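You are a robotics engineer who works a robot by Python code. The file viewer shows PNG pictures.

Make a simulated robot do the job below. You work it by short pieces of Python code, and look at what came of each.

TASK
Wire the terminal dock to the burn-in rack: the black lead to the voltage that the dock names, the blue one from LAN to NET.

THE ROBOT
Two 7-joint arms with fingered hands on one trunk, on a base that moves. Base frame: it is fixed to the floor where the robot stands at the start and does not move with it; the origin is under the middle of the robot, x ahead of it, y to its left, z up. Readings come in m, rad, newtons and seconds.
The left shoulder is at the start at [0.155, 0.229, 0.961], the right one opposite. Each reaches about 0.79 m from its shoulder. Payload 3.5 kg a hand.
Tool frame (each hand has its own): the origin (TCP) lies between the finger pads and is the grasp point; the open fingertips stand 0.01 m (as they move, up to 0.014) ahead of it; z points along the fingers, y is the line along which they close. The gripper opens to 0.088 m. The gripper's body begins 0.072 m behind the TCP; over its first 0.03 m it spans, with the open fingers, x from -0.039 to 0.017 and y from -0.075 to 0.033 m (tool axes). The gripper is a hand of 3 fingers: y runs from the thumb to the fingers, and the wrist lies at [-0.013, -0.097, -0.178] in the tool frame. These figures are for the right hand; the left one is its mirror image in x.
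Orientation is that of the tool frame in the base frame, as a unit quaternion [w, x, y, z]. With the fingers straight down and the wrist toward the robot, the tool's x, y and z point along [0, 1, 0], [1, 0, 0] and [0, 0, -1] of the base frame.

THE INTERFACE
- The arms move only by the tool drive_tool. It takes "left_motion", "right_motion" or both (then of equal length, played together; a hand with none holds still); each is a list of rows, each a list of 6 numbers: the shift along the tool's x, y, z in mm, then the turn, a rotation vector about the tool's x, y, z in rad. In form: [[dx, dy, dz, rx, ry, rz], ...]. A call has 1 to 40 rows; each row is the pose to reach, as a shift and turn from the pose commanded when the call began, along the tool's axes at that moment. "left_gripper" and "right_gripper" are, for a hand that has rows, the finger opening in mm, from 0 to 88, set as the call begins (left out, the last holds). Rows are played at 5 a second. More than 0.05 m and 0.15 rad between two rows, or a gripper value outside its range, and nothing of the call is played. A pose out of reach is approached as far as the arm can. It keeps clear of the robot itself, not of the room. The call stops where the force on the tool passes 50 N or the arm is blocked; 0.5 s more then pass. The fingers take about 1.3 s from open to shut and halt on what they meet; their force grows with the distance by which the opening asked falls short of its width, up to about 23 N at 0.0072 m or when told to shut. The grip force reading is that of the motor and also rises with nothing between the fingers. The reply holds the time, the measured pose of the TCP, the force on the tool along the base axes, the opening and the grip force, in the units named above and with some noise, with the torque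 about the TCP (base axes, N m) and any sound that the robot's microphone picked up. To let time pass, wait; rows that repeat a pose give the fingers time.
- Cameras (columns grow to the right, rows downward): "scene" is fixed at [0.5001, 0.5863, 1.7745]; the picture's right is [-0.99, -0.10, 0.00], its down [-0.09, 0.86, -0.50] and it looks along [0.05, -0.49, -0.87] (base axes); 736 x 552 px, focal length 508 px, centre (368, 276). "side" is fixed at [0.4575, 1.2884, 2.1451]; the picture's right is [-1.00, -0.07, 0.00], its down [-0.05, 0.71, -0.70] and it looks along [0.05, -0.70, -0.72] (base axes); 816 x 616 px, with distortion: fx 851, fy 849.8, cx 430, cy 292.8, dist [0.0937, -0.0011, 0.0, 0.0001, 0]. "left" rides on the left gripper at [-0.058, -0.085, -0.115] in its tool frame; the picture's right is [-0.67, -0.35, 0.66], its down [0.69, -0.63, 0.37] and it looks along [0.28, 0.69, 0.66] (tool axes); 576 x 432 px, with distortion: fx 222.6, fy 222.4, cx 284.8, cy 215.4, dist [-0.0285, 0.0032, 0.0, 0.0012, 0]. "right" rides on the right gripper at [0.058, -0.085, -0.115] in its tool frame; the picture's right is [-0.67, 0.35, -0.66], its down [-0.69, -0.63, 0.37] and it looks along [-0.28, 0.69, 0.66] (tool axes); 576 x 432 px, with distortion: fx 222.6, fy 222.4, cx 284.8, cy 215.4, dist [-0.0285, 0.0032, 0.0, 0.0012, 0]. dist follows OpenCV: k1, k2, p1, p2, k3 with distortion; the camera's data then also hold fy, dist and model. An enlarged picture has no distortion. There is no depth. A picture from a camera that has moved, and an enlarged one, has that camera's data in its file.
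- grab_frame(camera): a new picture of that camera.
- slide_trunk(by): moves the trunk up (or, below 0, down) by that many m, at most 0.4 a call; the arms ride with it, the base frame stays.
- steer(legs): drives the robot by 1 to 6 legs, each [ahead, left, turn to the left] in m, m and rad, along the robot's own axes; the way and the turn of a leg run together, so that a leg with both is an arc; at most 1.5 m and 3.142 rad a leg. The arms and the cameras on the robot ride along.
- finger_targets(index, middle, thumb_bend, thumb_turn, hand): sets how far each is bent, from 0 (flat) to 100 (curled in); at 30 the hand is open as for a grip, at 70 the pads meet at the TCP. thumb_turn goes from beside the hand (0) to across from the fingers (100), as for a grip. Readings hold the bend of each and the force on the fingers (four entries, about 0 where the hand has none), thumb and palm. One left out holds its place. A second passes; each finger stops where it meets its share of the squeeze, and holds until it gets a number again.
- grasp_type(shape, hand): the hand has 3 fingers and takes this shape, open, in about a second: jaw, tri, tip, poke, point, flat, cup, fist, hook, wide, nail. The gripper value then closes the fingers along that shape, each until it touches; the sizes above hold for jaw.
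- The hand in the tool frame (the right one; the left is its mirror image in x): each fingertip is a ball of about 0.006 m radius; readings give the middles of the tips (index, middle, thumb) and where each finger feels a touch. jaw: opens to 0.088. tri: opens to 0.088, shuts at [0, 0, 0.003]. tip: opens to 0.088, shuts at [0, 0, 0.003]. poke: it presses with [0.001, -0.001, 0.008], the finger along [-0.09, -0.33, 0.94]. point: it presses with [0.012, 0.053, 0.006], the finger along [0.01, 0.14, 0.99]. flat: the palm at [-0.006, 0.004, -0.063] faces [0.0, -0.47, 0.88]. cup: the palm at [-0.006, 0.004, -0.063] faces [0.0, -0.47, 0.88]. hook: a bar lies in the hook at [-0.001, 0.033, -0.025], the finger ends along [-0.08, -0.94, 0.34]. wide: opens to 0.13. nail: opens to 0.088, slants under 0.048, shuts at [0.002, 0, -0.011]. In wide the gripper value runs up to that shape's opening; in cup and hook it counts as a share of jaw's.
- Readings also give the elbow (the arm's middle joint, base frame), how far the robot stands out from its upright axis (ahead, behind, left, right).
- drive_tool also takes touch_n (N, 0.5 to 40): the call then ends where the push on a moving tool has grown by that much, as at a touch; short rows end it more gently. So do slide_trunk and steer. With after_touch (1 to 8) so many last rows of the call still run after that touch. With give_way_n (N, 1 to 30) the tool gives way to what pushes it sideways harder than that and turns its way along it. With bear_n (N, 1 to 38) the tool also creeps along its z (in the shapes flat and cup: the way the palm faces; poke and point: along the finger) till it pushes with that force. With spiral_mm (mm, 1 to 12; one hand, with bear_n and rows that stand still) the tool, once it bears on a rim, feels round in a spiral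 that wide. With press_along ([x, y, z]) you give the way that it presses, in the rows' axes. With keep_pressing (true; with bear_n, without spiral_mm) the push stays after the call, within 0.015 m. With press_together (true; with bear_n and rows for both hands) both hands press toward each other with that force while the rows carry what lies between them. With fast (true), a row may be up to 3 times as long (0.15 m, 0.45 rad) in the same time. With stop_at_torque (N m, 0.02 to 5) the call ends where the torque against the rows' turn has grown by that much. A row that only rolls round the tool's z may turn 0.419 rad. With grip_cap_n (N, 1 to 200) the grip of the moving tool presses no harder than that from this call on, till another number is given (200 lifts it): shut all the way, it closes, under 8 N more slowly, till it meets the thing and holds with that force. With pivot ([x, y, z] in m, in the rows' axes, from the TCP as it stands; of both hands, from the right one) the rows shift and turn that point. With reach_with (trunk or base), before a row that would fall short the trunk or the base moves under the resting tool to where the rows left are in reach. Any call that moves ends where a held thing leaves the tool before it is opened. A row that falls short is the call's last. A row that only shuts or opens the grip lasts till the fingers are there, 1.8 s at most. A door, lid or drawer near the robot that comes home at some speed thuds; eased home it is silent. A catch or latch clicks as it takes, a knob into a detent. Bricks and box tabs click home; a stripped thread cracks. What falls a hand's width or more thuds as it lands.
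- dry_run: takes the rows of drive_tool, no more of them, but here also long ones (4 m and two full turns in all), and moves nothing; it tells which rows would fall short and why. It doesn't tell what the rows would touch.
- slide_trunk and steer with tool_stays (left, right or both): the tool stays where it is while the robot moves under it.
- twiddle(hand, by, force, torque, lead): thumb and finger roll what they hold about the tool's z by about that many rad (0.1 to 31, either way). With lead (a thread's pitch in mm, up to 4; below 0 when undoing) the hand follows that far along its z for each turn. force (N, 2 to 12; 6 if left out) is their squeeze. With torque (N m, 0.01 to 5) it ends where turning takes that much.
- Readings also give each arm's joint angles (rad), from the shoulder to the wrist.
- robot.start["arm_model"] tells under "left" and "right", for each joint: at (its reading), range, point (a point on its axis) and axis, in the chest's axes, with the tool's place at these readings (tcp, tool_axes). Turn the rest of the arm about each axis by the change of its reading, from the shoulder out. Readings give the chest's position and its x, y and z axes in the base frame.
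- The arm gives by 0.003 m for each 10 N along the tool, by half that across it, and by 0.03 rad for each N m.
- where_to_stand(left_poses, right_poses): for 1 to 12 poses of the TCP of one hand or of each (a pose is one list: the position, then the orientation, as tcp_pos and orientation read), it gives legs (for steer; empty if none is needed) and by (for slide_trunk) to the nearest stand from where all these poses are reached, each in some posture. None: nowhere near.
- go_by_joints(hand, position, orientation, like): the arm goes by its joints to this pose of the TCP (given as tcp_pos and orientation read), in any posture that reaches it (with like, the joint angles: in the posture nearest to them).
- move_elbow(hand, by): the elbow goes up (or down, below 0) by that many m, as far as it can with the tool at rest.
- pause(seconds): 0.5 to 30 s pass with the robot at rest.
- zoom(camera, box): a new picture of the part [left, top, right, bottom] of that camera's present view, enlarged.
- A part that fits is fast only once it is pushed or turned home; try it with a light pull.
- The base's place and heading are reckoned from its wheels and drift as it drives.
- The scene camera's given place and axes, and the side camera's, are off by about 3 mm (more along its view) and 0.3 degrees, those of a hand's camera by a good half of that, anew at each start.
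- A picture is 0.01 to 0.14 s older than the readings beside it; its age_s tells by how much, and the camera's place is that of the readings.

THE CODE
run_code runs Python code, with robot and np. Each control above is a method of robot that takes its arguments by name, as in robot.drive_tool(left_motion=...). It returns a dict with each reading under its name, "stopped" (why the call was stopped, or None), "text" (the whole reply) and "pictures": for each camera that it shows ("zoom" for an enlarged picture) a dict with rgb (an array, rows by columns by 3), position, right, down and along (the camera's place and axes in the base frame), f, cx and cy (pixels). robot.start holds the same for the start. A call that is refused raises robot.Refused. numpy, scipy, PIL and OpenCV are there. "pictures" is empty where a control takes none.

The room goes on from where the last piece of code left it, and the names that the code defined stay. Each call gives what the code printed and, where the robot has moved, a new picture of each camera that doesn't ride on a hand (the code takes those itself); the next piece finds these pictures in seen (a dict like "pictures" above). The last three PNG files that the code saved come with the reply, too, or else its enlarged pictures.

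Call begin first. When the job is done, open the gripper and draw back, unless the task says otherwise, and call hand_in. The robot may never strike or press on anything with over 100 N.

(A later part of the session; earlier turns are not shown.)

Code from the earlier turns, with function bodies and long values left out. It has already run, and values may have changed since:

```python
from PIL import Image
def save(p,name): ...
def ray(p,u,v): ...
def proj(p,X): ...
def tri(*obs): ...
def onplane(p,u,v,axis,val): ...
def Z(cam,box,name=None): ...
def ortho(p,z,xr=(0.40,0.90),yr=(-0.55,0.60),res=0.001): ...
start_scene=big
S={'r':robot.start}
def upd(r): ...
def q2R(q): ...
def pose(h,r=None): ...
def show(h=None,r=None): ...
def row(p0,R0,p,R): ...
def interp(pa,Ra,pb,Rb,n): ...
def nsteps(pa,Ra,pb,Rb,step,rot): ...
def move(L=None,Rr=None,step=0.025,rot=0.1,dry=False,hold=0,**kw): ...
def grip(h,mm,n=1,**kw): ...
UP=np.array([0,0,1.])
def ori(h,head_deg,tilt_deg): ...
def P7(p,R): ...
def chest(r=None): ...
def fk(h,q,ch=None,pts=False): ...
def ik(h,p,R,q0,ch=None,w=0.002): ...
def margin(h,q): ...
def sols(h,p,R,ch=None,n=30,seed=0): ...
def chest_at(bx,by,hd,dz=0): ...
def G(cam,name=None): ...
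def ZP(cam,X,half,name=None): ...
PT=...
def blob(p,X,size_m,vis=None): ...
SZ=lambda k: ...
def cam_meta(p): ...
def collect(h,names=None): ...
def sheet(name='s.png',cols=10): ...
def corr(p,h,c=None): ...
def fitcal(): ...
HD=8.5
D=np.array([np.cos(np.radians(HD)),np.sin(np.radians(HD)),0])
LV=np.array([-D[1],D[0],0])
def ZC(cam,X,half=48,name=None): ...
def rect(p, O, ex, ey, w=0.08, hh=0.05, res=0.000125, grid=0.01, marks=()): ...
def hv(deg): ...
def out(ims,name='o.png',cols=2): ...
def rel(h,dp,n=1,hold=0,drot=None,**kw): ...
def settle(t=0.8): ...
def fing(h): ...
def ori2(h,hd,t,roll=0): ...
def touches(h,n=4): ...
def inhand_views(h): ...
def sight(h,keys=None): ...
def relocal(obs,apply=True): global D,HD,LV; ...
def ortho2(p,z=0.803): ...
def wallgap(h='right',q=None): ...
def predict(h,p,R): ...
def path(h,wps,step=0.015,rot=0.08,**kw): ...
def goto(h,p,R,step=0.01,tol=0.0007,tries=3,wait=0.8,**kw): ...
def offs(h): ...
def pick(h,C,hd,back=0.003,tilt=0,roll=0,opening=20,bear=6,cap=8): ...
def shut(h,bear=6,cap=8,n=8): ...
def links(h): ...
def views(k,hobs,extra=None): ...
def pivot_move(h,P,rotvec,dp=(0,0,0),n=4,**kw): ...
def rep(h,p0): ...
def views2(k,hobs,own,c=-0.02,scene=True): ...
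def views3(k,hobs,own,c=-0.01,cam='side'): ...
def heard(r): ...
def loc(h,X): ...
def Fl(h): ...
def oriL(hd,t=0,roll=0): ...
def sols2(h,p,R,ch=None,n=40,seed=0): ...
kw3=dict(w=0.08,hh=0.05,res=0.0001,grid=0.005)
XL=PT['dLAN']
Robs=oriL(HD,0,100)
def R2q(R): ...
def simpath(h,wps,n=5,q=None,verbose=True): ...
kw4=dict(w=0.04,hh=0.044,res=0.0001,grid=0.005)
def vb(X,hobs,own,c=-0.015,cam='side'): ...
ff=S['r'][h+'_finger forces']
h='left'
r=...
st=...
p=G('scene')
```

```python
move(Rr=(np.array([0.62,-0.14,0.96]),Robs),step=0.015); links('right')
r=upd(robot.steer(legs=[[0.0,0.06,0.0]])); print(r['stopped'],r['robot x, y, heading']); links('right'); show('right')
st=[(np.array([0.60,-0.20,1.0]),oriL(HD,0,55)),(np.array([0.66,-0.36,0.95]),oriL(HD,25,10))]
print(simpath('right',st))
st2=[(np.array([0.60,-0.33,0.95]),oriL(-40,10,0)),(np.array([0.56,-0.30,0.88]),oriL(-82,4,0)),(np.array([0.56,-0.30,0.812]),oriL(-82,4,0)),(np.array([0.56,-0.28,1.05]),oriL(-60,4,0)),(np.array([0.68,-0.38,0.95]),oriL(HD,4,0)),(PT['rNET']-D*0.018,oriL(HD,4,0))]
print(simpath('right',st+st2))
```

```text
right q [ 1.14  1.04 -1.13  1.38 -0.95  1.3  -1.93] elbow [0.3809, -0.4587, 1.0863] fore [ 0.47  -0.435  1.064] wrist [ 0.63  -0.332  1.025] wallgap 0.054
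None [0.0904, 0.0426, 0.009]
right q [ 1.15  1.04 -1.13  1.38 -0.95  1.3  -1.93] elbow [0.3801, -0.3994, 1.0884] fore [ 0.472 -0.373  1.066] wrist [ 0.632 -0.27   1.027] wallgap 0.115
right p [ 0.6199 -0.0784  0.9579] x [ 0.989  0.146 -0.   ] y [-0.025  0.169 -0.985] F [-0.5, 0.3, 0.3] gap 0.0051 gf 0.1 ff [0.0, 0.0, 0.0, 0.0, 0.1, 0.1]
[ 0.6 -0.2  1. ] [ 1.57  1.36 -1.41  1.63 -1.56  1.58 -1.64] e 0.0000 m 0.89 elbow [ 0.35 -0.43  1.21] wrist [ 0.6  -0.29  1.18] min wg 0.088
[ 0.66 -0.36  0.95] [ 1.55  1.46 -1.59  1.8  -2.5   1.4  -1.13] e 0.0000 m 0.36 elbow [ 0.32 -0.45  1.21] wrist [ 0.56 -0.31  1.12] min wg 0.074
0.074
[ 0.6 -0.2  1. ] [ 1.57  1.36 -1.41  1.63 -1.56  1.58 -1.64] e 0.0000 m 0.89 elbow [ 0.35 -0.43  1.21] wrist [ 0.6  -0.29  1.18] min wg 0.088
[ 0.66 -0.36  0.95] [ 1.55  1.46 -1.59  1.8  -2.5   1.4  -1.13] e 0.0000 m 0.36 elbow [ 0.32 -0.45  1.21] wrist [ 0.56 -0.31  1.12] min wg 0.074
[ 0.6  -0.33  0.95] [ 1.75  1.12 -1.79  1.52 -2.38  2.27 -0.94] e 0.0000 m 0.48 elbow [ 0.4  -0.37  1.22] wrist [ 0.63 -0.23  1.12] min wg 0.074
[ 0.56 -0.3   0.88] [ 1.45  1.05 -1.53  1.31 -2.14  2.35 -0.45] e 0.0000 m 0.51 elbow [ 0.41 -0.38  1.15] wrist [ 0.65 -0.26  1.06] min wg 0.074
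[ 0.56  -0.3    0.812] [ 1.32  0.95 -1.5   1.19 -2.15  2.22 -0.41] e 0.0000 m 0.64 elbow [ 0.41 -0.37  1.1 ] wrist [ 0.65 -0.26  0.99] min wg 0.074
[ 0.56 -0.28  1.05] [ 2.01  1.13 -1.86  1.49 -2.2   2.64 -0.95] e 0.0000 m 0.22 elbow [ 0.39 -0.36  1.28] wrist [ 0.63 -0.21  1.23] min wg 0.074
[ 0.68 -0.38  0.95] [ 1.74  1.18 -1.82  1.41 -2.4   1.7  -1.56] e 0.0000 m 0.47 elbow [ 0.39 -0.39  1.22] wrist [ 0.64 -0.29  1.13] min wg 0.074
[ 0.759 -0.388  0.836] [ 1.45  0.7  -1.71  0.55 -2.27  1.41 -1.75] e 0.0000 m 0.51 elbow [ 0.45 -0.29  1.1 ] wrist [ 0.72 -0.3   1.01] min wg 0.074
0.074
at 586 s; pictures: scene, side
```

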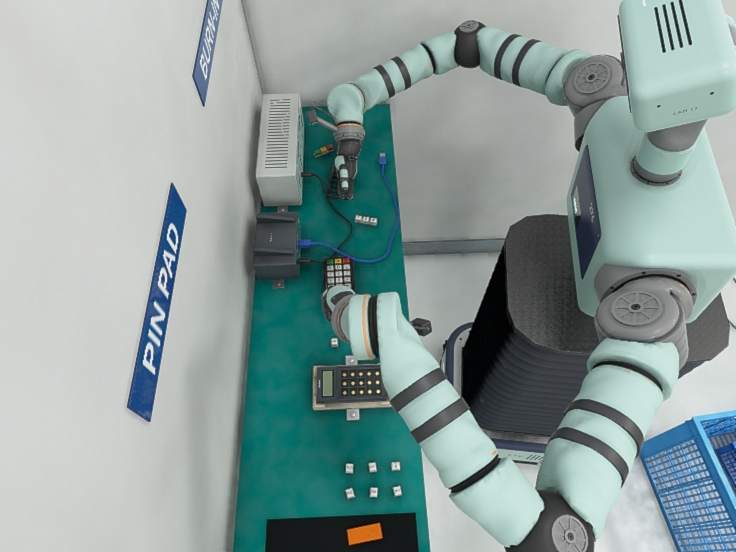

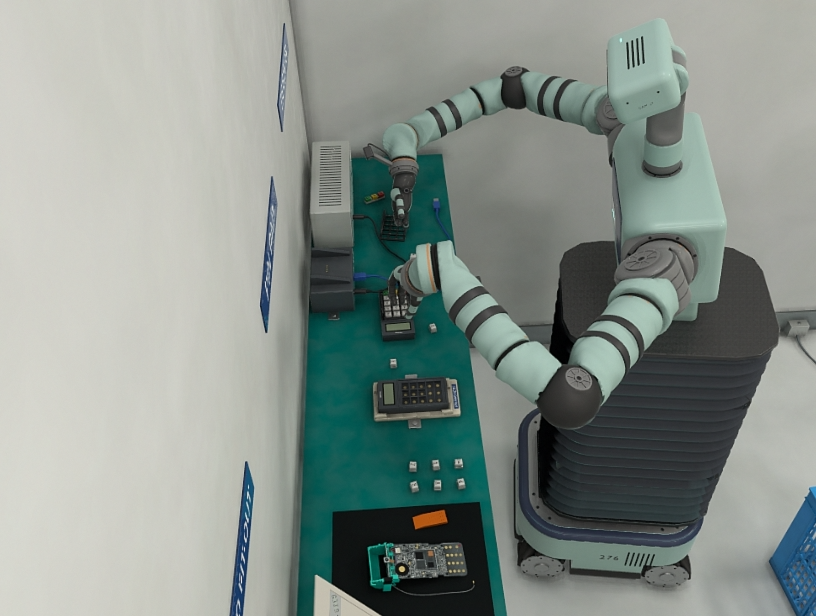

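```python
for p,R in [(np.array([0.60,-0.20,1.0]),oriL(HD,0,55)),(np.array([0.64,-0.36,0.96]),oriL(HD,20,10))]:
    move(Rr=(p,R),step=0.015,rot=0.08); links('right')
    if S['r']['stopped'] or wallgap()<0.04: break
upd(robot.slide_trunk(by=-0.05)); links('right'); links('left'); settle(0.8); show('right'); show('left')
VIS=[]
G('right','r.png'); XN=PT['rNET']
a=ZC('right',XN+LV*0.04,90,'r2.png')
out([rect(a,XN+LV*0.05,-LV,UP,w=0.16,hh=0.09,res=0.00016,grid=0.01)],cols=1); print((a['position']-XN)@np.stack([D,LV,UP],1))
```

```text
right q [ 1.57  1.37 -1.4   1.64 -1.56  1.58 -1.63] elbow [0.3483, -0.4325, 1.2097] fore [ 0.439 -0.404  1.205] wrist [ 0.598 -0.295  1.184] wallgap 0.085
right q [ 1.61  1.5  -1.61  1.86 -2.46  1.51 -1.23] elbow [0.3149, -0.4533, 1.2187] fore [ 0.402 -0.42   1.197] wrist [ 0.548 -0.307  1.139] wallgap 0.07
right q [ 1.4   1.57 -1.27  1.94 -2.56  1.66 -1.31] elbow [0.3123, -0.4638, 1.1461] fore [ 0.401 -0.429  1.131] wrist [ 0.547 -0.306  1.093] wallgap 0.057
left q [ 1.21  1.47 -0.68  2.08  2.04 -1.29  0.2 ] elbow [0.3228, 0.5451, 1.1257] fore [0.398 0.488 1.146] wrist [0.512 0.335 1.182] wallgap 0.75
right p [ 0.6381 -0.3601  0.9107] x [0.928 0.142 0.343] y [ 0.206 -0.966 -0.156] F [0.0, -0.3, 0.3] gap 0.0051 gf 0.0 ff [0.0, 0.1, 0.0, 0.0, 0.1, 0.0]
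left p [0.581  0.2599 0.9992] x [0.855 0.491 0.169] y [ 0.498 -0.867 -0.   ] F [0.5, 0.0, -0.4] gap 0.0259 gf 0.2 ff [0.0, 0.1, 0.0, 0.0, 0.0, 0.0]
[-0.1272  0.1126  0.2161]
at 593 s; pictures: scene, side, r.png, r2.png, o.png
```

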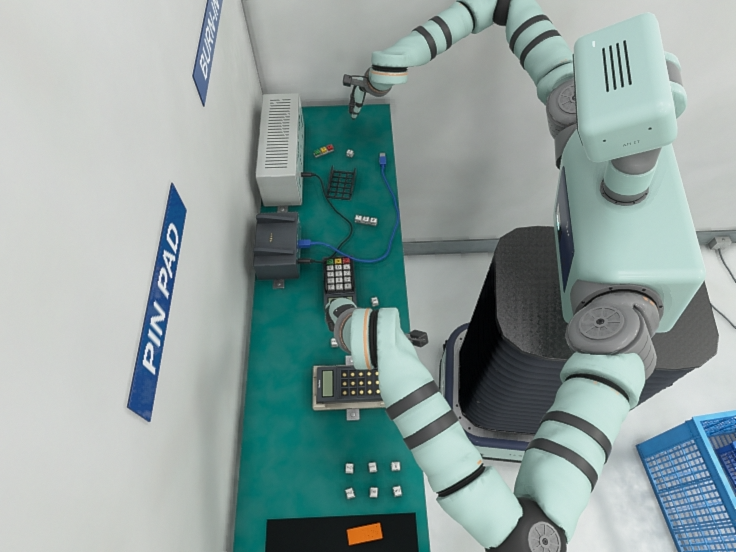

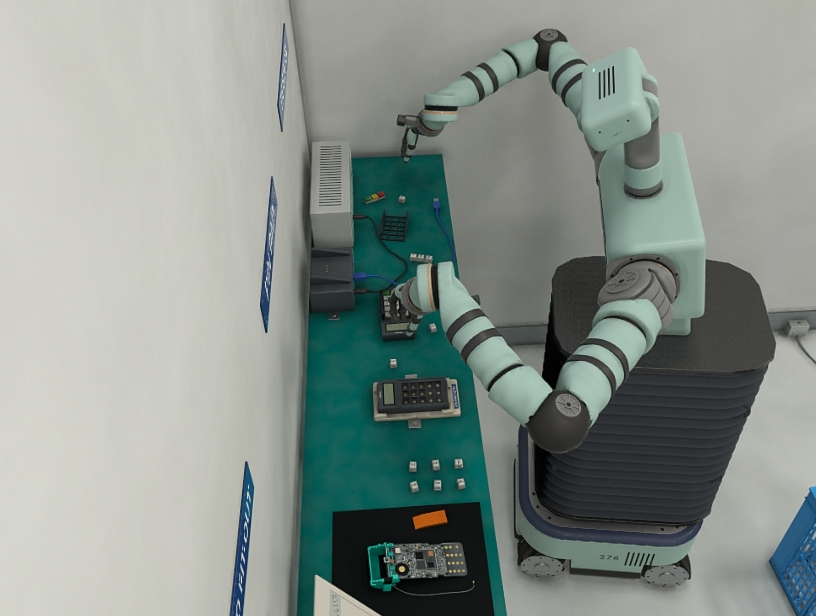

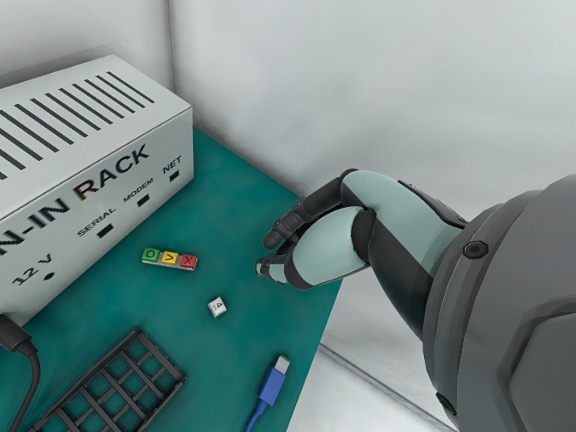

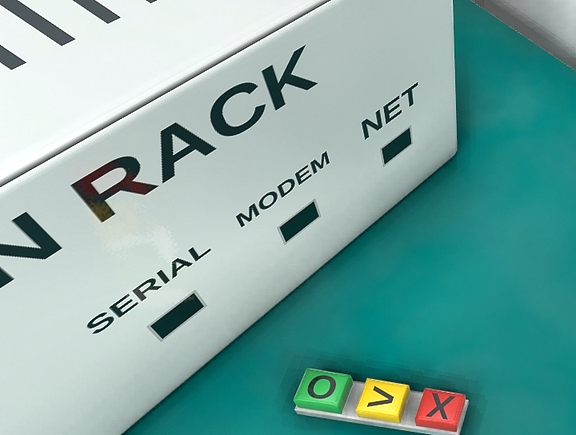

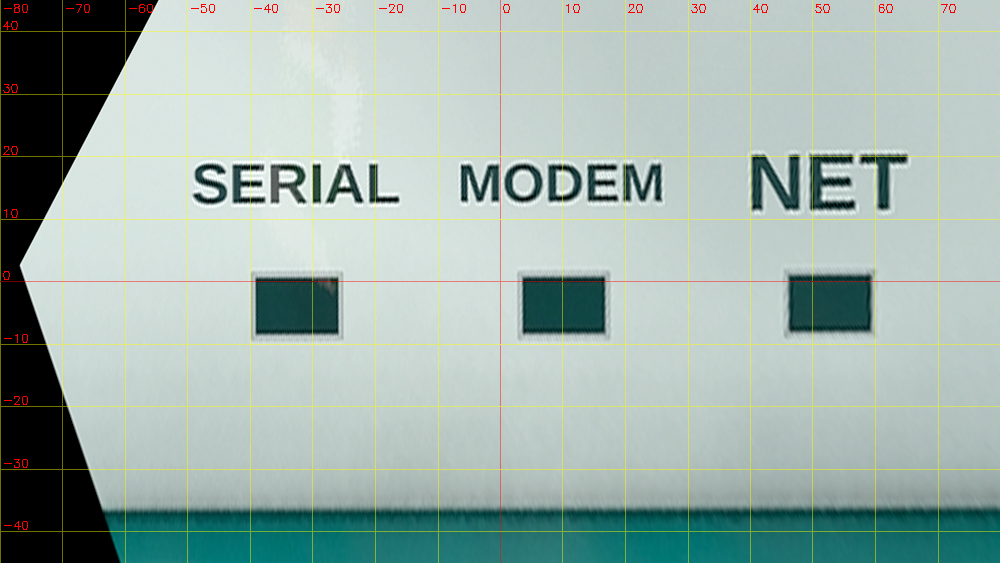

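```python
XN=PT['rNET']
RoL=oriL(HD+5,0,-50); camL=XN-D*0.115+LV*0.335+UP*0.12
poL=camL-RoL@np.array([-0.058,-0.085,-0.115]); print(poL,(poL-XN)@np.stack([D,LV,UP],1))
stL=[(np.array([0.62,0.08,1.02]),oriL(HD+10,0,-30)),(poL+UP*0.03,RoL),(poL,RoL)]
simpath('left',stL)
print()
stR=[(np.array([0.60,-0.33,0.92]),oriL(-40,10,0)),(np.array([0.56,-0.30,0.88]),oriL(-82,6,0)),(np.array([0.56,-0.30,0.812]),oriL(-82,6,0)),
(np.array([0.535,-0.245,0.90]),oriL(-75,6,0)),(np.array([0.52,-0.17,1.0]),oriL(-50,6,0)),(np.array([0.54,-0.13,1.12]),oriL(-20,6,0)),(np.array([0.60,-0.25,1.11]),oriL(-10,6,0)),(np.array([0.67,-0.36,1.01]),oriL(0,6,0)),(np.array([0.715,-0.39,0.92]),oriL(HD,6,0)),(XN-D*0.037,oriL(HD,6,0)),(XN-D*0.018,oriL(HD,6,0))]
simpath('right',stR)
```

```text
[ 0.7039 -0.1961  0.9473] [-0.0448  0.1979  0.1112]
[0.62 0.08 1.02] [ 1.17  0.95 -0.62  1.86  1.95 -0.95 -0.06] e 0.0000 m 0.66 elbow [0.41 0.46 1.03] wrist [0.58 0.25 1.13] min wg 0.674
[ 0.704 -0.196  0.977] [ 1.39 -0.03 -0.47  0.78  2.   -0.76 -0.98] e 0.0001 m 0.38 elbow [0.45 0.18 0.99] wrist [ 0.67 -0.    1.02] min wg 0.41
[ 0.704 -0.196  0.947] [ 1.35 -0.06 -0.43  0.71  2.03 -0.78 -1.1 ] e 0.0000 m 0.34 elbow [0.44 0.17 0.98] wrist [ 0.67 -0.    0.99] min wg 0.41

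[ 0.6  -0.33  0.92] [ 1.72  1.21 -1.58  1.63 -2.64  2.55 -1.11] e 0.0000 m 0.22 elbow [ 0.41 -0.4   1.16] wrist [ 0.63 -0.23  1.09] min wg 0.064
[ 0.56 -0.3   0.88] [ 1.44  1.15 -1.27  1.48 -2.5   2.75 -0.62] e 0.0000 m 0.11 elbow [ 0.41 -0.4   1.1 ] wrist [ 0.65 -0.26  1.06] min wg 0.064
[ 0.56  -0.3    0.812] [ 1.27  1.06 -1.18  1.41 -2.54  2.62 -0.54] e 0.0000 m 0.25 elbow [ 0.41 -0.39  1.05] wrist [ 0.65 -0.26  0.99] min wg 0.064
[ 0.535 -0.245  0.9  ] [ 1.48  1.11 -1.25  1.67 -2.49  2.81 -0.53] e 0.0000 m 0.05 elbow [ 0.42 -0.39  1.1 ] wrist [ 0.62 -0.19  1.08] min wg 0.064
[ 0.52 -0.17  1.  ] [ 1.95  1.02 -1.51  1.8  -2.34  2.86 -0.75] e 0.0000 m 0.0 elbow [ 0.44 -0.33  1.2 ] wrist [ 0.57 -0.08  1.18] min wg 0.064
[ 0.54 -0.13  1.12] [ 2.49  0.9  -1.83  1.68 -2.26  2.8  -1.37] e 0.0000 m 0.06 elbow [ 0.39 -0.27  1.32] wrist [ 0.54 -0.03  1.3 ] min wg 0.064
[ 0.6  -0.25  1.11] [ 2.44  1.14 -1.96  1.65 -2.38  2.53 -1.62] e 0.0000 m 0.33 elbow [ 0.37 -0.34  1.3 ] wrist [ 0.59 -0.15  1.29] min wg 0.064
[ 0.67 -0.36  1.01] [ 2.08  1.27 -1.87  1.52 -2.42  2.05 -1.64] e 0.0000 m 0.44 elbow [ 0.38 -0.39  1.23] wrist [ 0.64 -0.26  1.19] min wg 0.064
[ 0.715 -0.39   0.92 ] [ 1.82  1.2  -1.8   1.34 -2.4   1.7  -1.61] e 0.0000 m 0.46 elbow [ 0.41 -0.39  1.17] wrist [ 0.67 -0.3   1.1 ] min wg 0.064
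[ 0.741 -0.391  0.836] [ 1.63  1.03 -1.76  1.12 -2.38  1.54 -1.54] e 0.0000 m 0.48 elbow [ 0.44 -0.37  1.12] wrist [ 0.7  -0.3   1.01] min wg 0.064
[ 0.759 -0.388  0.836] [ 1.62  0.95 -1.74  0.97 -2.36  1.52 -1.61] e 0.0000 m 0.51 elbow [ 0.45 -0.35  1.11] wrist [ 0.71 -0.3   1.01] min wg 0.064
at 593 s; pictures: none, as the robot has not moved
```

```python
upd(robot.move_elbow(hand='right',by=0.08)); links('right')
path('left',stL[:2],step=0.015,rot=0.08); links('left')
move(L=stL[2],step=0.01,touch_n=6,left_gripper=5); settle(0.8); show('left'); links('left')
VIS=[]
ob=sight('left',['r5','r12','rMOD','rNET','dCOM'])+sight('right',['r5','r12','rMOD','rNET','dCOM']); print([(o[0],o[1]) for o in ob])
relocal(ob,apply=False)
G('left','l.png'); a=ZC('left',XN,48,'l2.png'); print((a['position']-XN)@np.stack([D,LV,UP],1))
Image.fromarray(np.hstack(VIS)).save('v.png')
```

```text
right q [ 2.18  1.51 -2.24  1.94 -2.32  1.3  -1.04] elbow [0.3263, -0.437, 1.2209] fore [ 0.411 -0.408  1.183] wrist [ 0.548 -0.306  1.089] wallgap 0.084
left q [ 1.38  0.   -0.49  0.85  1.96 -0.74 -0.92] elbow [0.4502, 0.186, 0.98] fore [0.53  0.131 0.978] wrist [0.667 0.001 1.022] wallgap 0.411
left p [ 0.7035 -0.197   0.9465] x [0.972 0.234 0.005] y [ 0.147 -0.626  0.766] F [0.1, 0.7, -0.3] gap 0.0061 gf 0.1 ff [0.1, 0.0, 0.0, 0.0, 0.0, 0.0]
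left q [ 1.35 -0.02 -0.53  0.8   2.06 -0.71 -1.06] elbow [0.4456, 0.183, 0.9691] fore [0.525 0.13  0.961] wrist [ 0.665 -0.002  0.99 ] wallgap 0.409
[('left', 'r12'), ('left', 'rNET'), ('left', 'rMOD'), ('right', 'r12'), ('right', 'rNET'), ('right', 'rMOD')]
shift mm [ 0.7922 -1.8032 -1.5912] deg 0.06483706275441856 [('l', 'r12', [2.3, -0.3]), ('l', 'rNET', [0.1, -1.0]), ('l', 'rMOD', [1.2, -0.0]), ('r', 'r12', [-0.1, -0.6]), ('r', 'rNET', [-1.8, 0.3]), ('r', 'rMOD', [-1.2, -0.2])]
[-0.1152  0.3303  0.1216]
at 605 s; pictures: scene, side, l.png, l2.png, v.png
```

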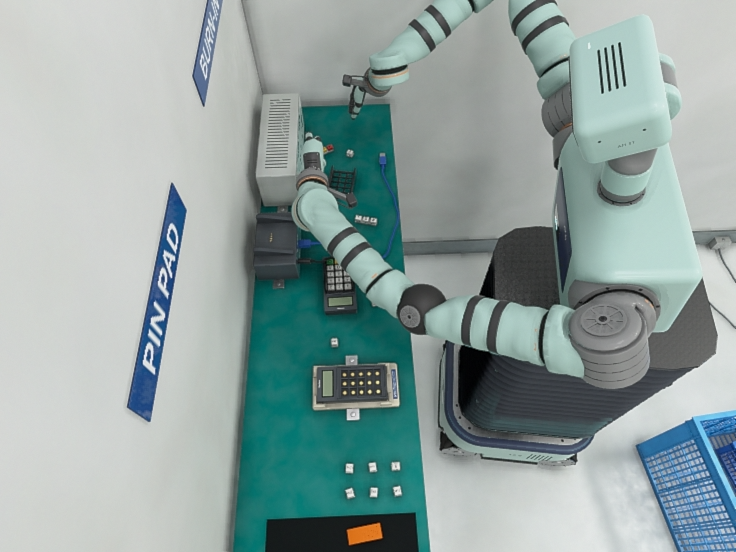

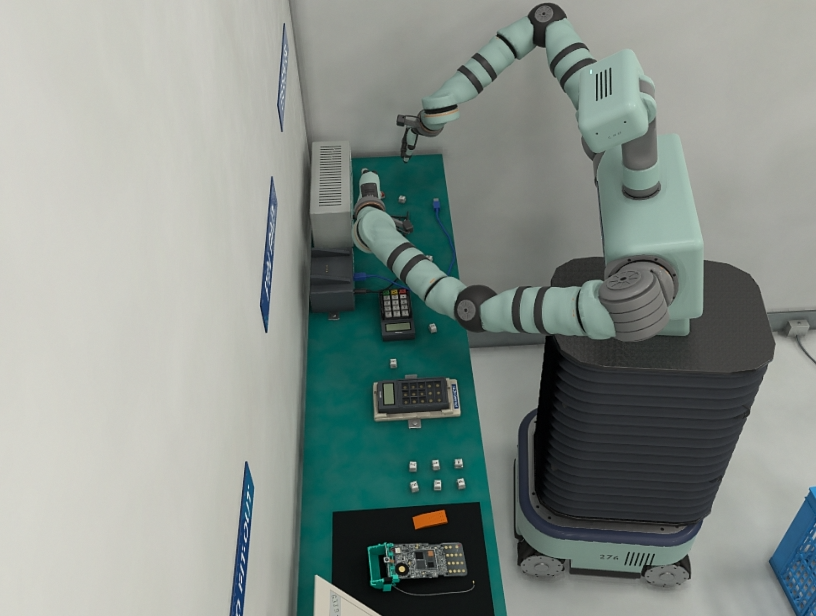

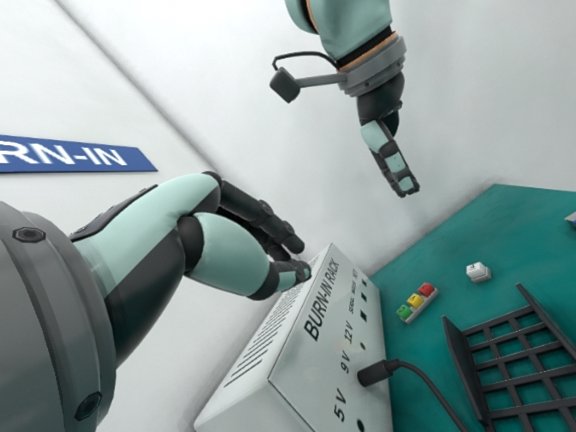

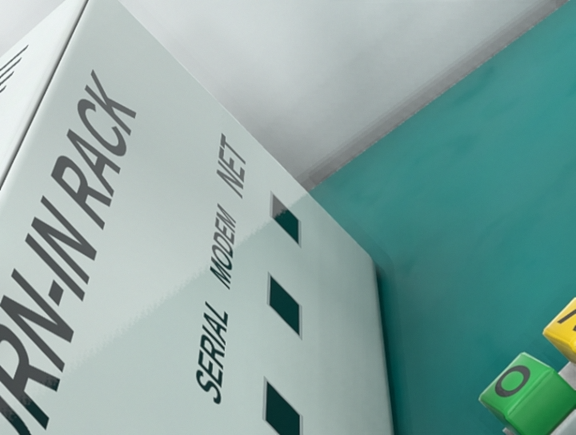

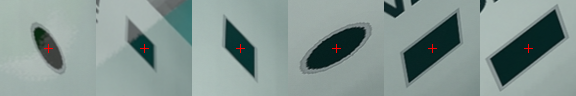

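```python
relocal(ob,apply=True); XN=PT['rNET']; print(XN,HD)
a=ZC('left',XN,48); b=ZC('side',XN+LV*0.03,68); c=ZC('scene',XN+LV*0.03,61)
k5=dict(w=0.05,hh=0.09,res=0.000125,grid=0.005)
out([rect(a,XN,D,UP,**k5),rect(b,XN+LV*0.02,D,LV,**k5),rect(c,XN+LV*0.02,D,LV,**k5),rect(c,XN,-LV,UP,**k5)],cols=4)
for p in (a,b,c): print((p['position']-XN)@np.stack([D,LV,UP],1))
b2=ZC('side',PT['dLAN'],68); c2=ZC('scene',PT['r9'],61); b3=ZC('side',PT['r9'],68)
out([rect(b2,PT['dLAN']-D*0.015,D,LV,**kw4),rect(c2,PT['r9']-D*0.015,D,LV,**kw4),rect(b3,PT['r9']-D*0.015,D,LV,**kw4)],name='o2.png',cols=3)
```

```text
shift mm [ 0.7922 -1.8032 -1.5912] deg 0.06483706275441856 [('l', 'r12', [2.3, -0.3]), ('l', 'rNET', [0.1, -1.0]), ('l', 'rMOD', [1.2, -0.0]), ('r', 'r12', [-0.1, -0.6]), ('r', 'rNET', [-1.8, 0.3]), ('r', 'rMOD', [-1.2, -0.2])]
[ 0.7773 -0.3872  0.8346] 8.56483706275442
[-0.1142  0.3325  0.123 ]
[-0.0667  1.7045  1.3105]
[-0.1292  1.0039  0.9399]
at 605 s; pictures: o.png, o2.png
```

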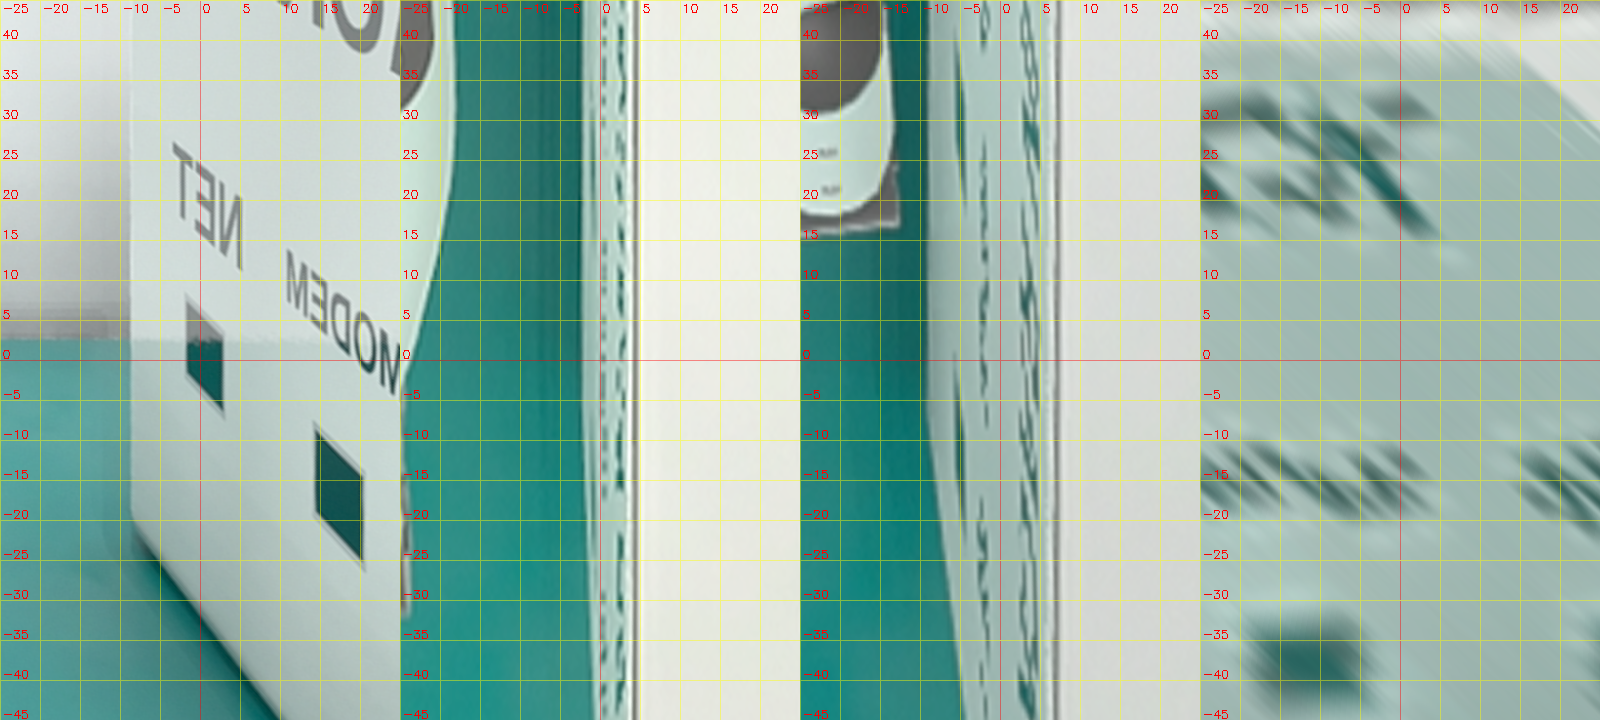

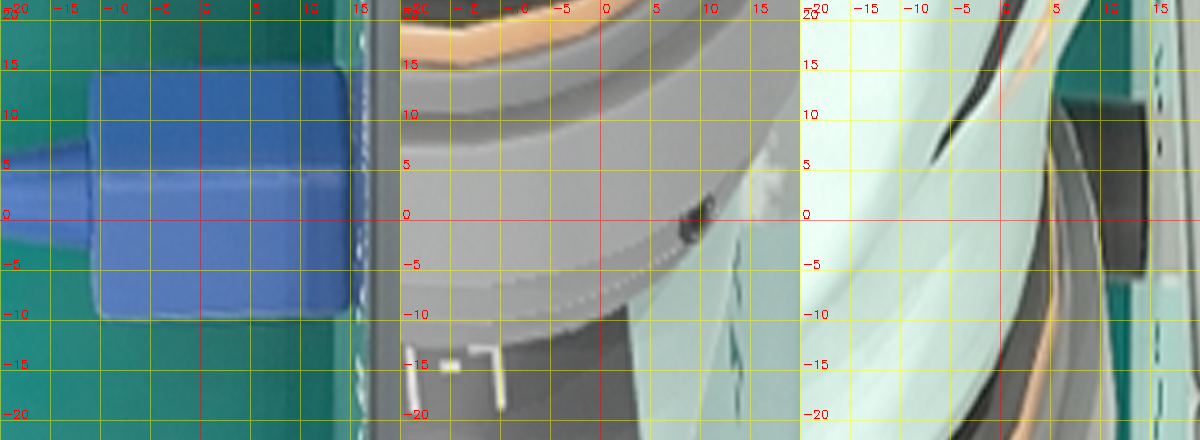

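```python
path('left',[(poL+UP*0.03,RoL),(np.array([0.64,0.06,1.02]),oriL(HD+10,0,-35)),(np.array([0.62,0.20,1.04]),oriL(HD+15,0,-25))],step=0.02,rot=0.08,touch_n=10); links('left')
stP=[(np.array([0.60,-0.33,0.92]),oriL(-40,10,0)),(np.array([0.565,-0.30,0.885]),oriL(-84,6,0))]
simpath('right',stP)
for p,R in stP:
    move(Rr=(p,R),step=0.015,rot=0.08,right_gripper=27); links('right')
    if S['r']['stopped'] or wallgap()<0.04: break
settle(0.8); show('right')
BR=np.array([0.560,-0.305,0.807]); f1=hv(-84); f2=hv(6)
a=ZC('right',BR,70,'r.png'); b=ZC('side',BR,68); c=ZC('scene',BR,61)
out([rect(a,BR,f1,f2,**kw3),rect(b,BR,f1,f2,**kw3)],cols=1); print((a['position']-BR)@np.stack([f1,f2,UP],1))
```

```text
left q [ 1.11  1.3  -0.55  1.87  2.29 -1.02 -0.2 ] elbow [0.348, 0.5265, 1.0791] fore [0.431 0.487 1.105] wrist [0.563 0.357 1.163] wallgap 0.749
[ 0.6  -0.33  0.92] [ 2.17  1.11 -2.25  1.63 -1.98  1.97 -0.76] e 0.0000 m 0.32 elbow [ 0.41 -0.35  1.23] wrist [ 0.63 -0.23  1.09] min wg 0.098
[ 0.565 -0.3    0.885] [ 1.96  1.11 -2.08  1.45 -1.66  2.09 -0.3 ] e 0.0000 m 0.48 elbow [ 0.42 -0.36  1.19] wrist [ 0.66 -0.26  1.06] min wg 0.098
right q [ 2.14  1.14 -2.19  1.65 -2.04  2.02 -0.77] elbow [0.4076, -0.3625, 1.232] fore [ 0.491 -0.329  1.196] wrist [ 0.625 -0.227  1.097] wallgap 0.146
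right q [ 1.92  1.14 -2.01  1.47 -1.72  2.13 -0.3 ] elbow [0.4215, -0.3718, 1.1854] fore [ 0.507 -0.349  1.153] wrist [ 0.654 -0.259  1.063] wallgap 0.133
right p [ 0.5648 -0.3005  0.8859] x [ 0.11  -0.988  0.105] y [-0.994 -0.11   0.003] F [0.6, -0.3, -0.4] gap 0.0265 gf 0.0 ff [0.0, 0.0, 0.0, 0.0, 0.0, 0.0]
[0.0388 0.0925 0.1991]
at 630 s; pictures: scene, side, r.png, o.png
```

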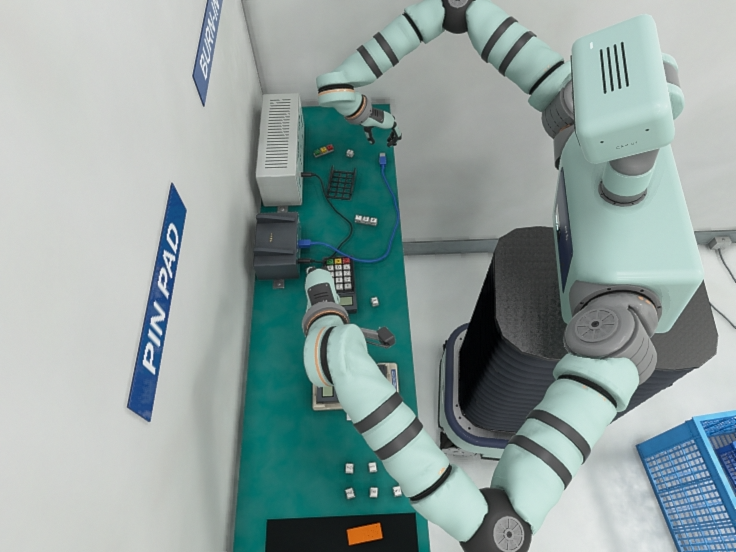

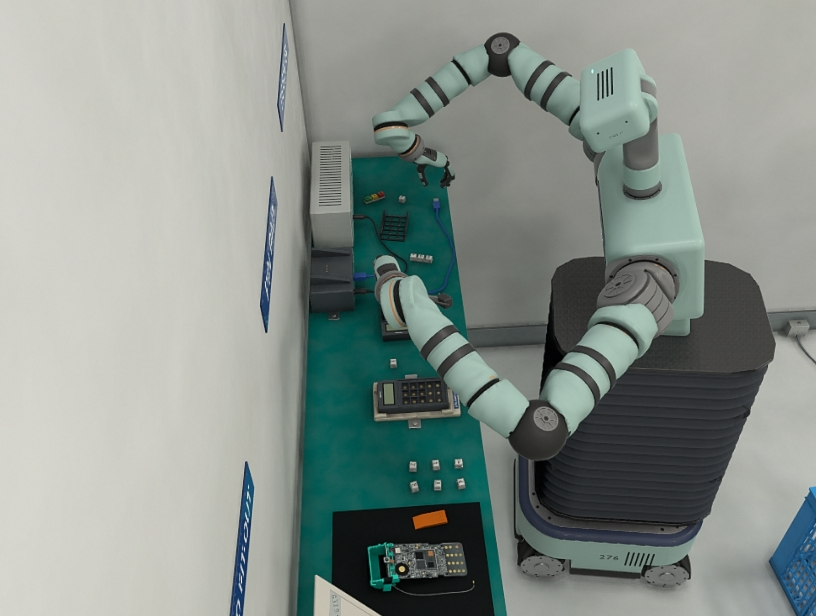

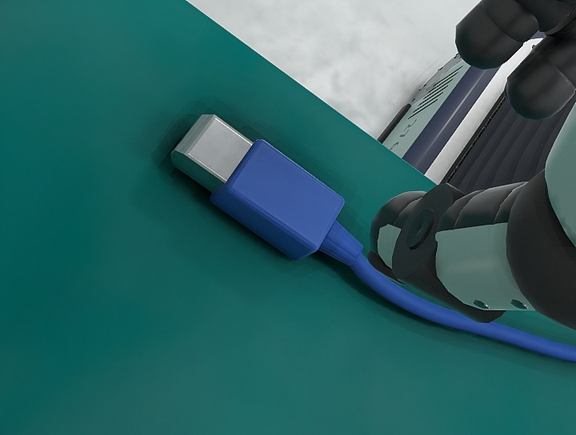

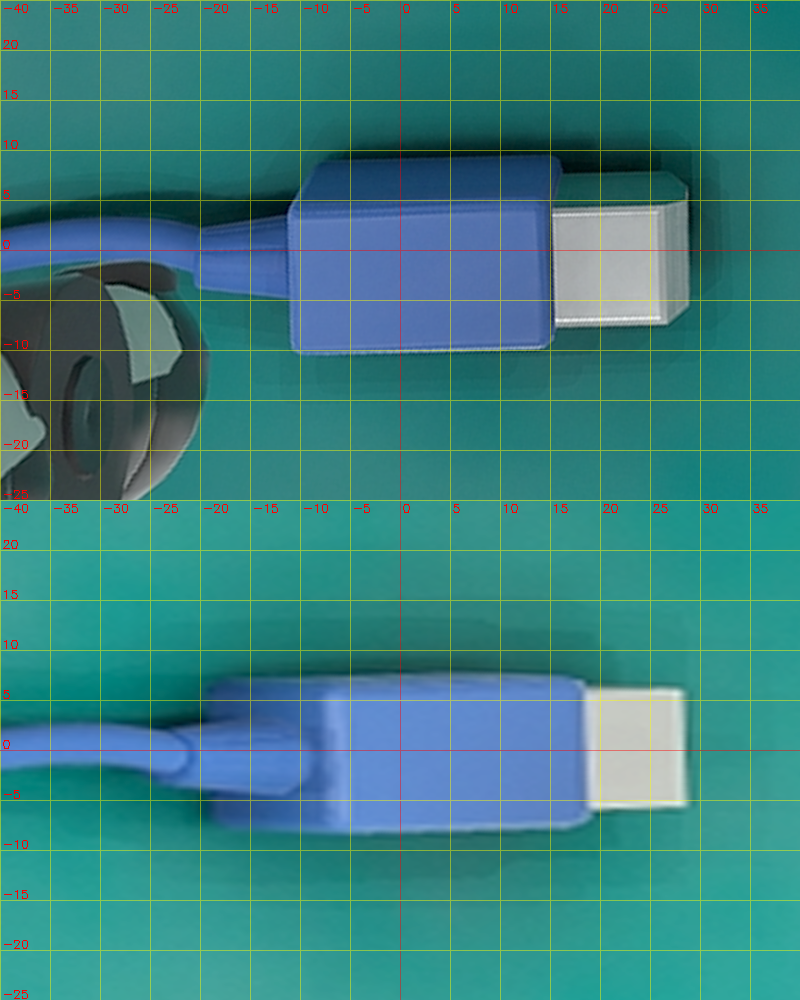

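```python
h='right'
f1=hv(-83); f2=hv(7)
CR=BR+f1*0.003-f2*0.0005
R=oriL(-83,6,0); g=CR-f1*0.0015+R[:,1]*0.0007
move(Rr=([g[0],g[1],0.835],R),step=0.012); settle(0.6)
goto(h,np.array([g[0],g[1],0.8155]),R,step=0.005,tol=0.001,tries=2,touch_n=5); show(h); print(g); fing(h); links(h)
a=ZC('right',CR,80,'r.png'); b=ZC('side',CR,68)
out([rect(a,CR,f1,f2,**kw3),rect(b,CR,f1,f2,**kw3)],cols=1); print((a['position']-CR)@np.stack([f1,f2,UP],1),(pose(h)[0]-CR)@np.stack([f1,f2,UP],1))
```

```text
right p [ 0.5595 -0.306   0.8154] x [ 0.115 -0.988  0.102] y [-0.993 -0.116  0.003] F [0.2, 0.2, -0.2] gap 0.0265 gf 0.1 ff [0.1, 0.2, 0.0, 0.1, 0.0, 0.0]
[ 0.559  -0.3066  0.807 ]
  tips [[0.0044, 0.0196, 0.0032], [-0.0092, 0.0187, 0.0026], [-0.0004, -0.0214, 0.0032]] gap 0.0265 gf 0.1 ff [0.1, 0.2, 0.0, 0.1, 0.0, 0.0] meanF [-0.04, -0.2, -0.19]
right q [ 1.75  1.09 -1.97  1.44 -1.71  1.97 -0.22] elbow [0.4302, -0.3731, 1.1436] fore [ 0.512 -0.351  1.101] wrist [ 0.649 -0.264  0.993] wallgap 0.132
[0.0409 0.0882 0.1298] [-0.0021 -0.0001  0.0084]
at 634 s; pictures: scene, side, r.png, o.png
```

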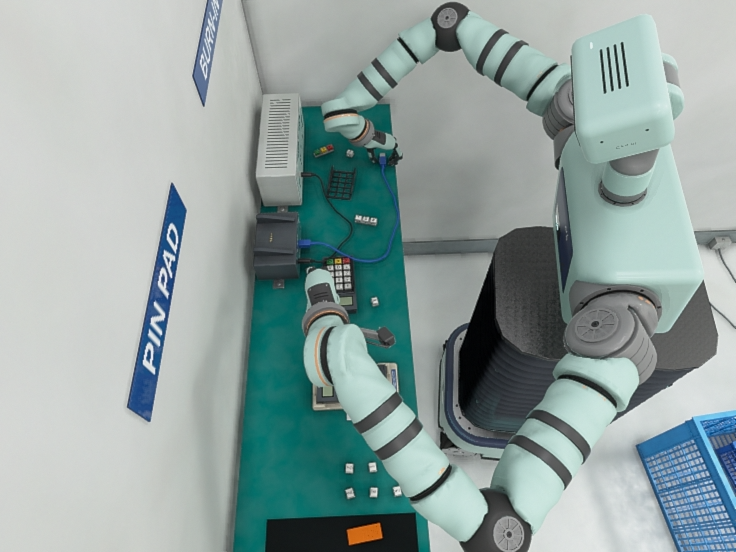

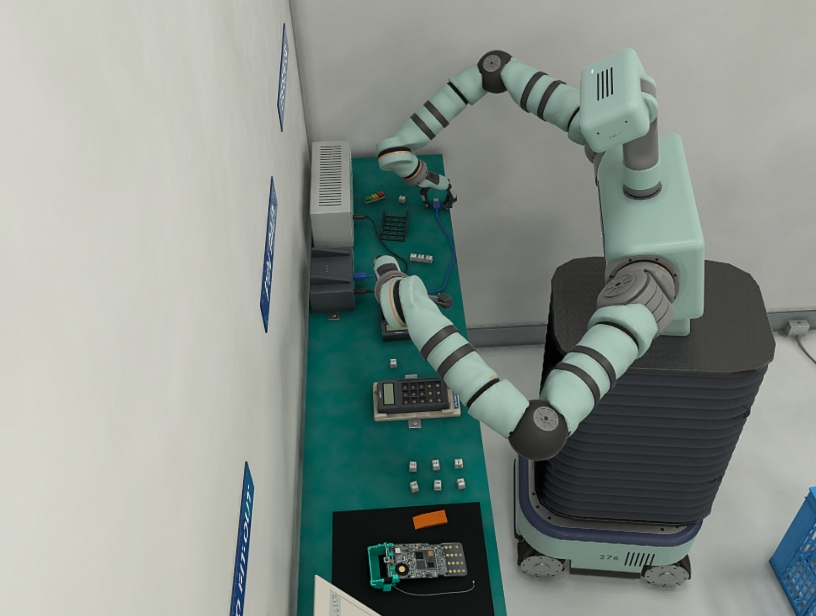

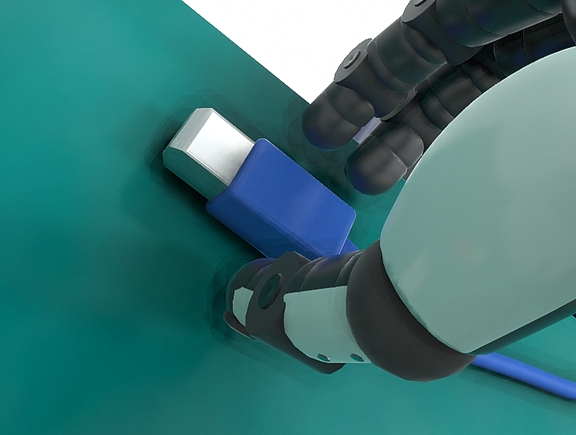

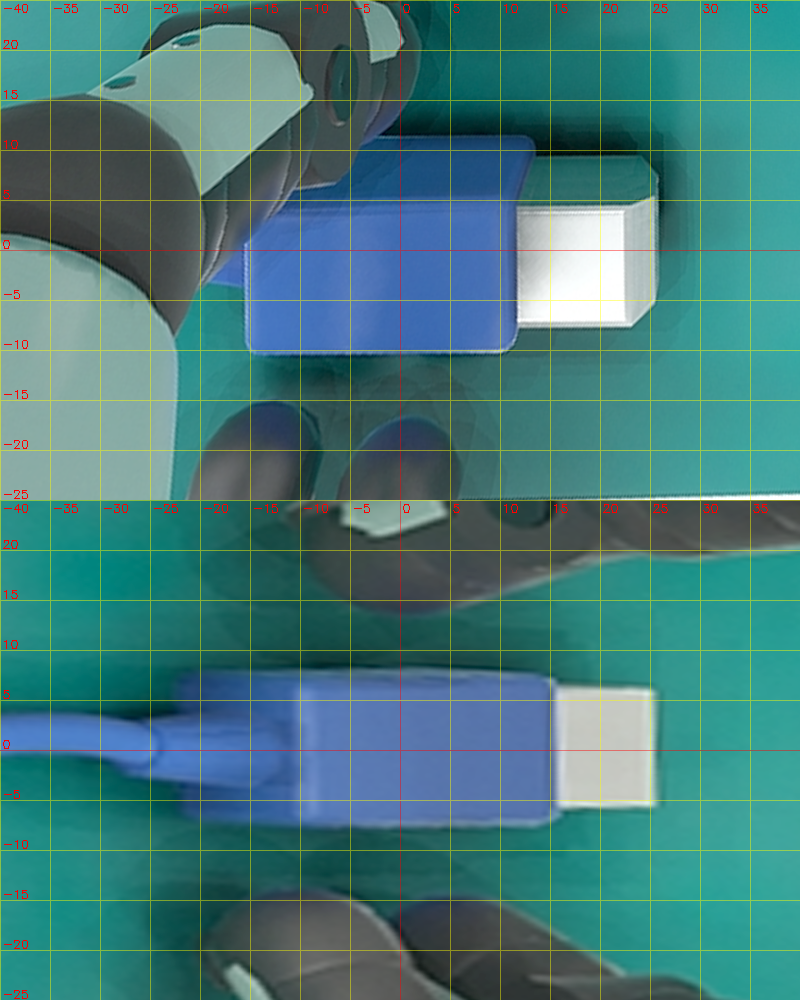

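```python
h='right'
rel(h,f1*0.0008-UP*0.002,1)
r=upd(robot.drive_tool(right_motion=[[0]*6]*7,bear_n=4)); print(r['stopped']); show(h); fing(h); print((pose(h)[0]-CR)@np.stack([f1,f2,UP],1))
shut(h,bear=3,cap=10,n=7); t_grip=S['r']['time']; print((pose(h)[0]-CR)@np.stack([f1,f2,UP],1))
a=ZC('right',CR,80,'r.png'); b=ZC('side',CR,68)
out([rect(a,CR,f1,f2,**kw3),rect(b,CR,f1,f2,**kw3)],cols=1)
```

```text
None
right p [ 0.5591 -0.3072  0.8104] x [ 0.119 -0.988  0.101] y [-0.993 -0.118  0.009] F [-1.2, 0.3, 4.4] gap 0.0273 gf 0.0 ff [0.0, 4.9, 0.0, 0.0, 0.0, 0.0]
  tips [[0.0044, 0.0196, 0.0032], [-0.0092, 0.0187, 0.0026], [0.0009, -0.0202, 0.0035]] gap 0.0273 gf 0.0 ff [0.0, 4.9, 0.0, 0.0, 0.0, 0.0] meanF [-0.48, 0.01, 2.94]
[-0.0009 -0.0007  0.0034]
None
right p [ 0.559  -0.3076  0.8101] x [ 0.116 -0.988  0.103] y [-0.993 -0.116  0.005] F [-1.4, -0.3, 3.9] gap 0.01 gf 9.8 ff [7.3, 5.7, 0.0, 0.0, 10.8, 0.1]
  tips [[0.0039, 0.0106, 0.0031], [-0.0088, 0.0119, 0.0033], [0.0002, -0.0114, 0.0028]] gap 0.01 gf 9.8 ff [7.3, 5.7, 0.0, 0.0, 10.8, 0.1] meanF [-0.47, -0.62, 2.88]
   [[0.5, -3.2, 0.2], [-1.6, -2.6, 1.8], [-0.5, 3.6, 0.0]] gf 9.8 [7.3, 5.7, 0.0, 0.0, 10.8, 0.1]
[-0.0005 -0.0008  0.0031]
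at 639 s; pictures: scene, side, r.png, o.png
```

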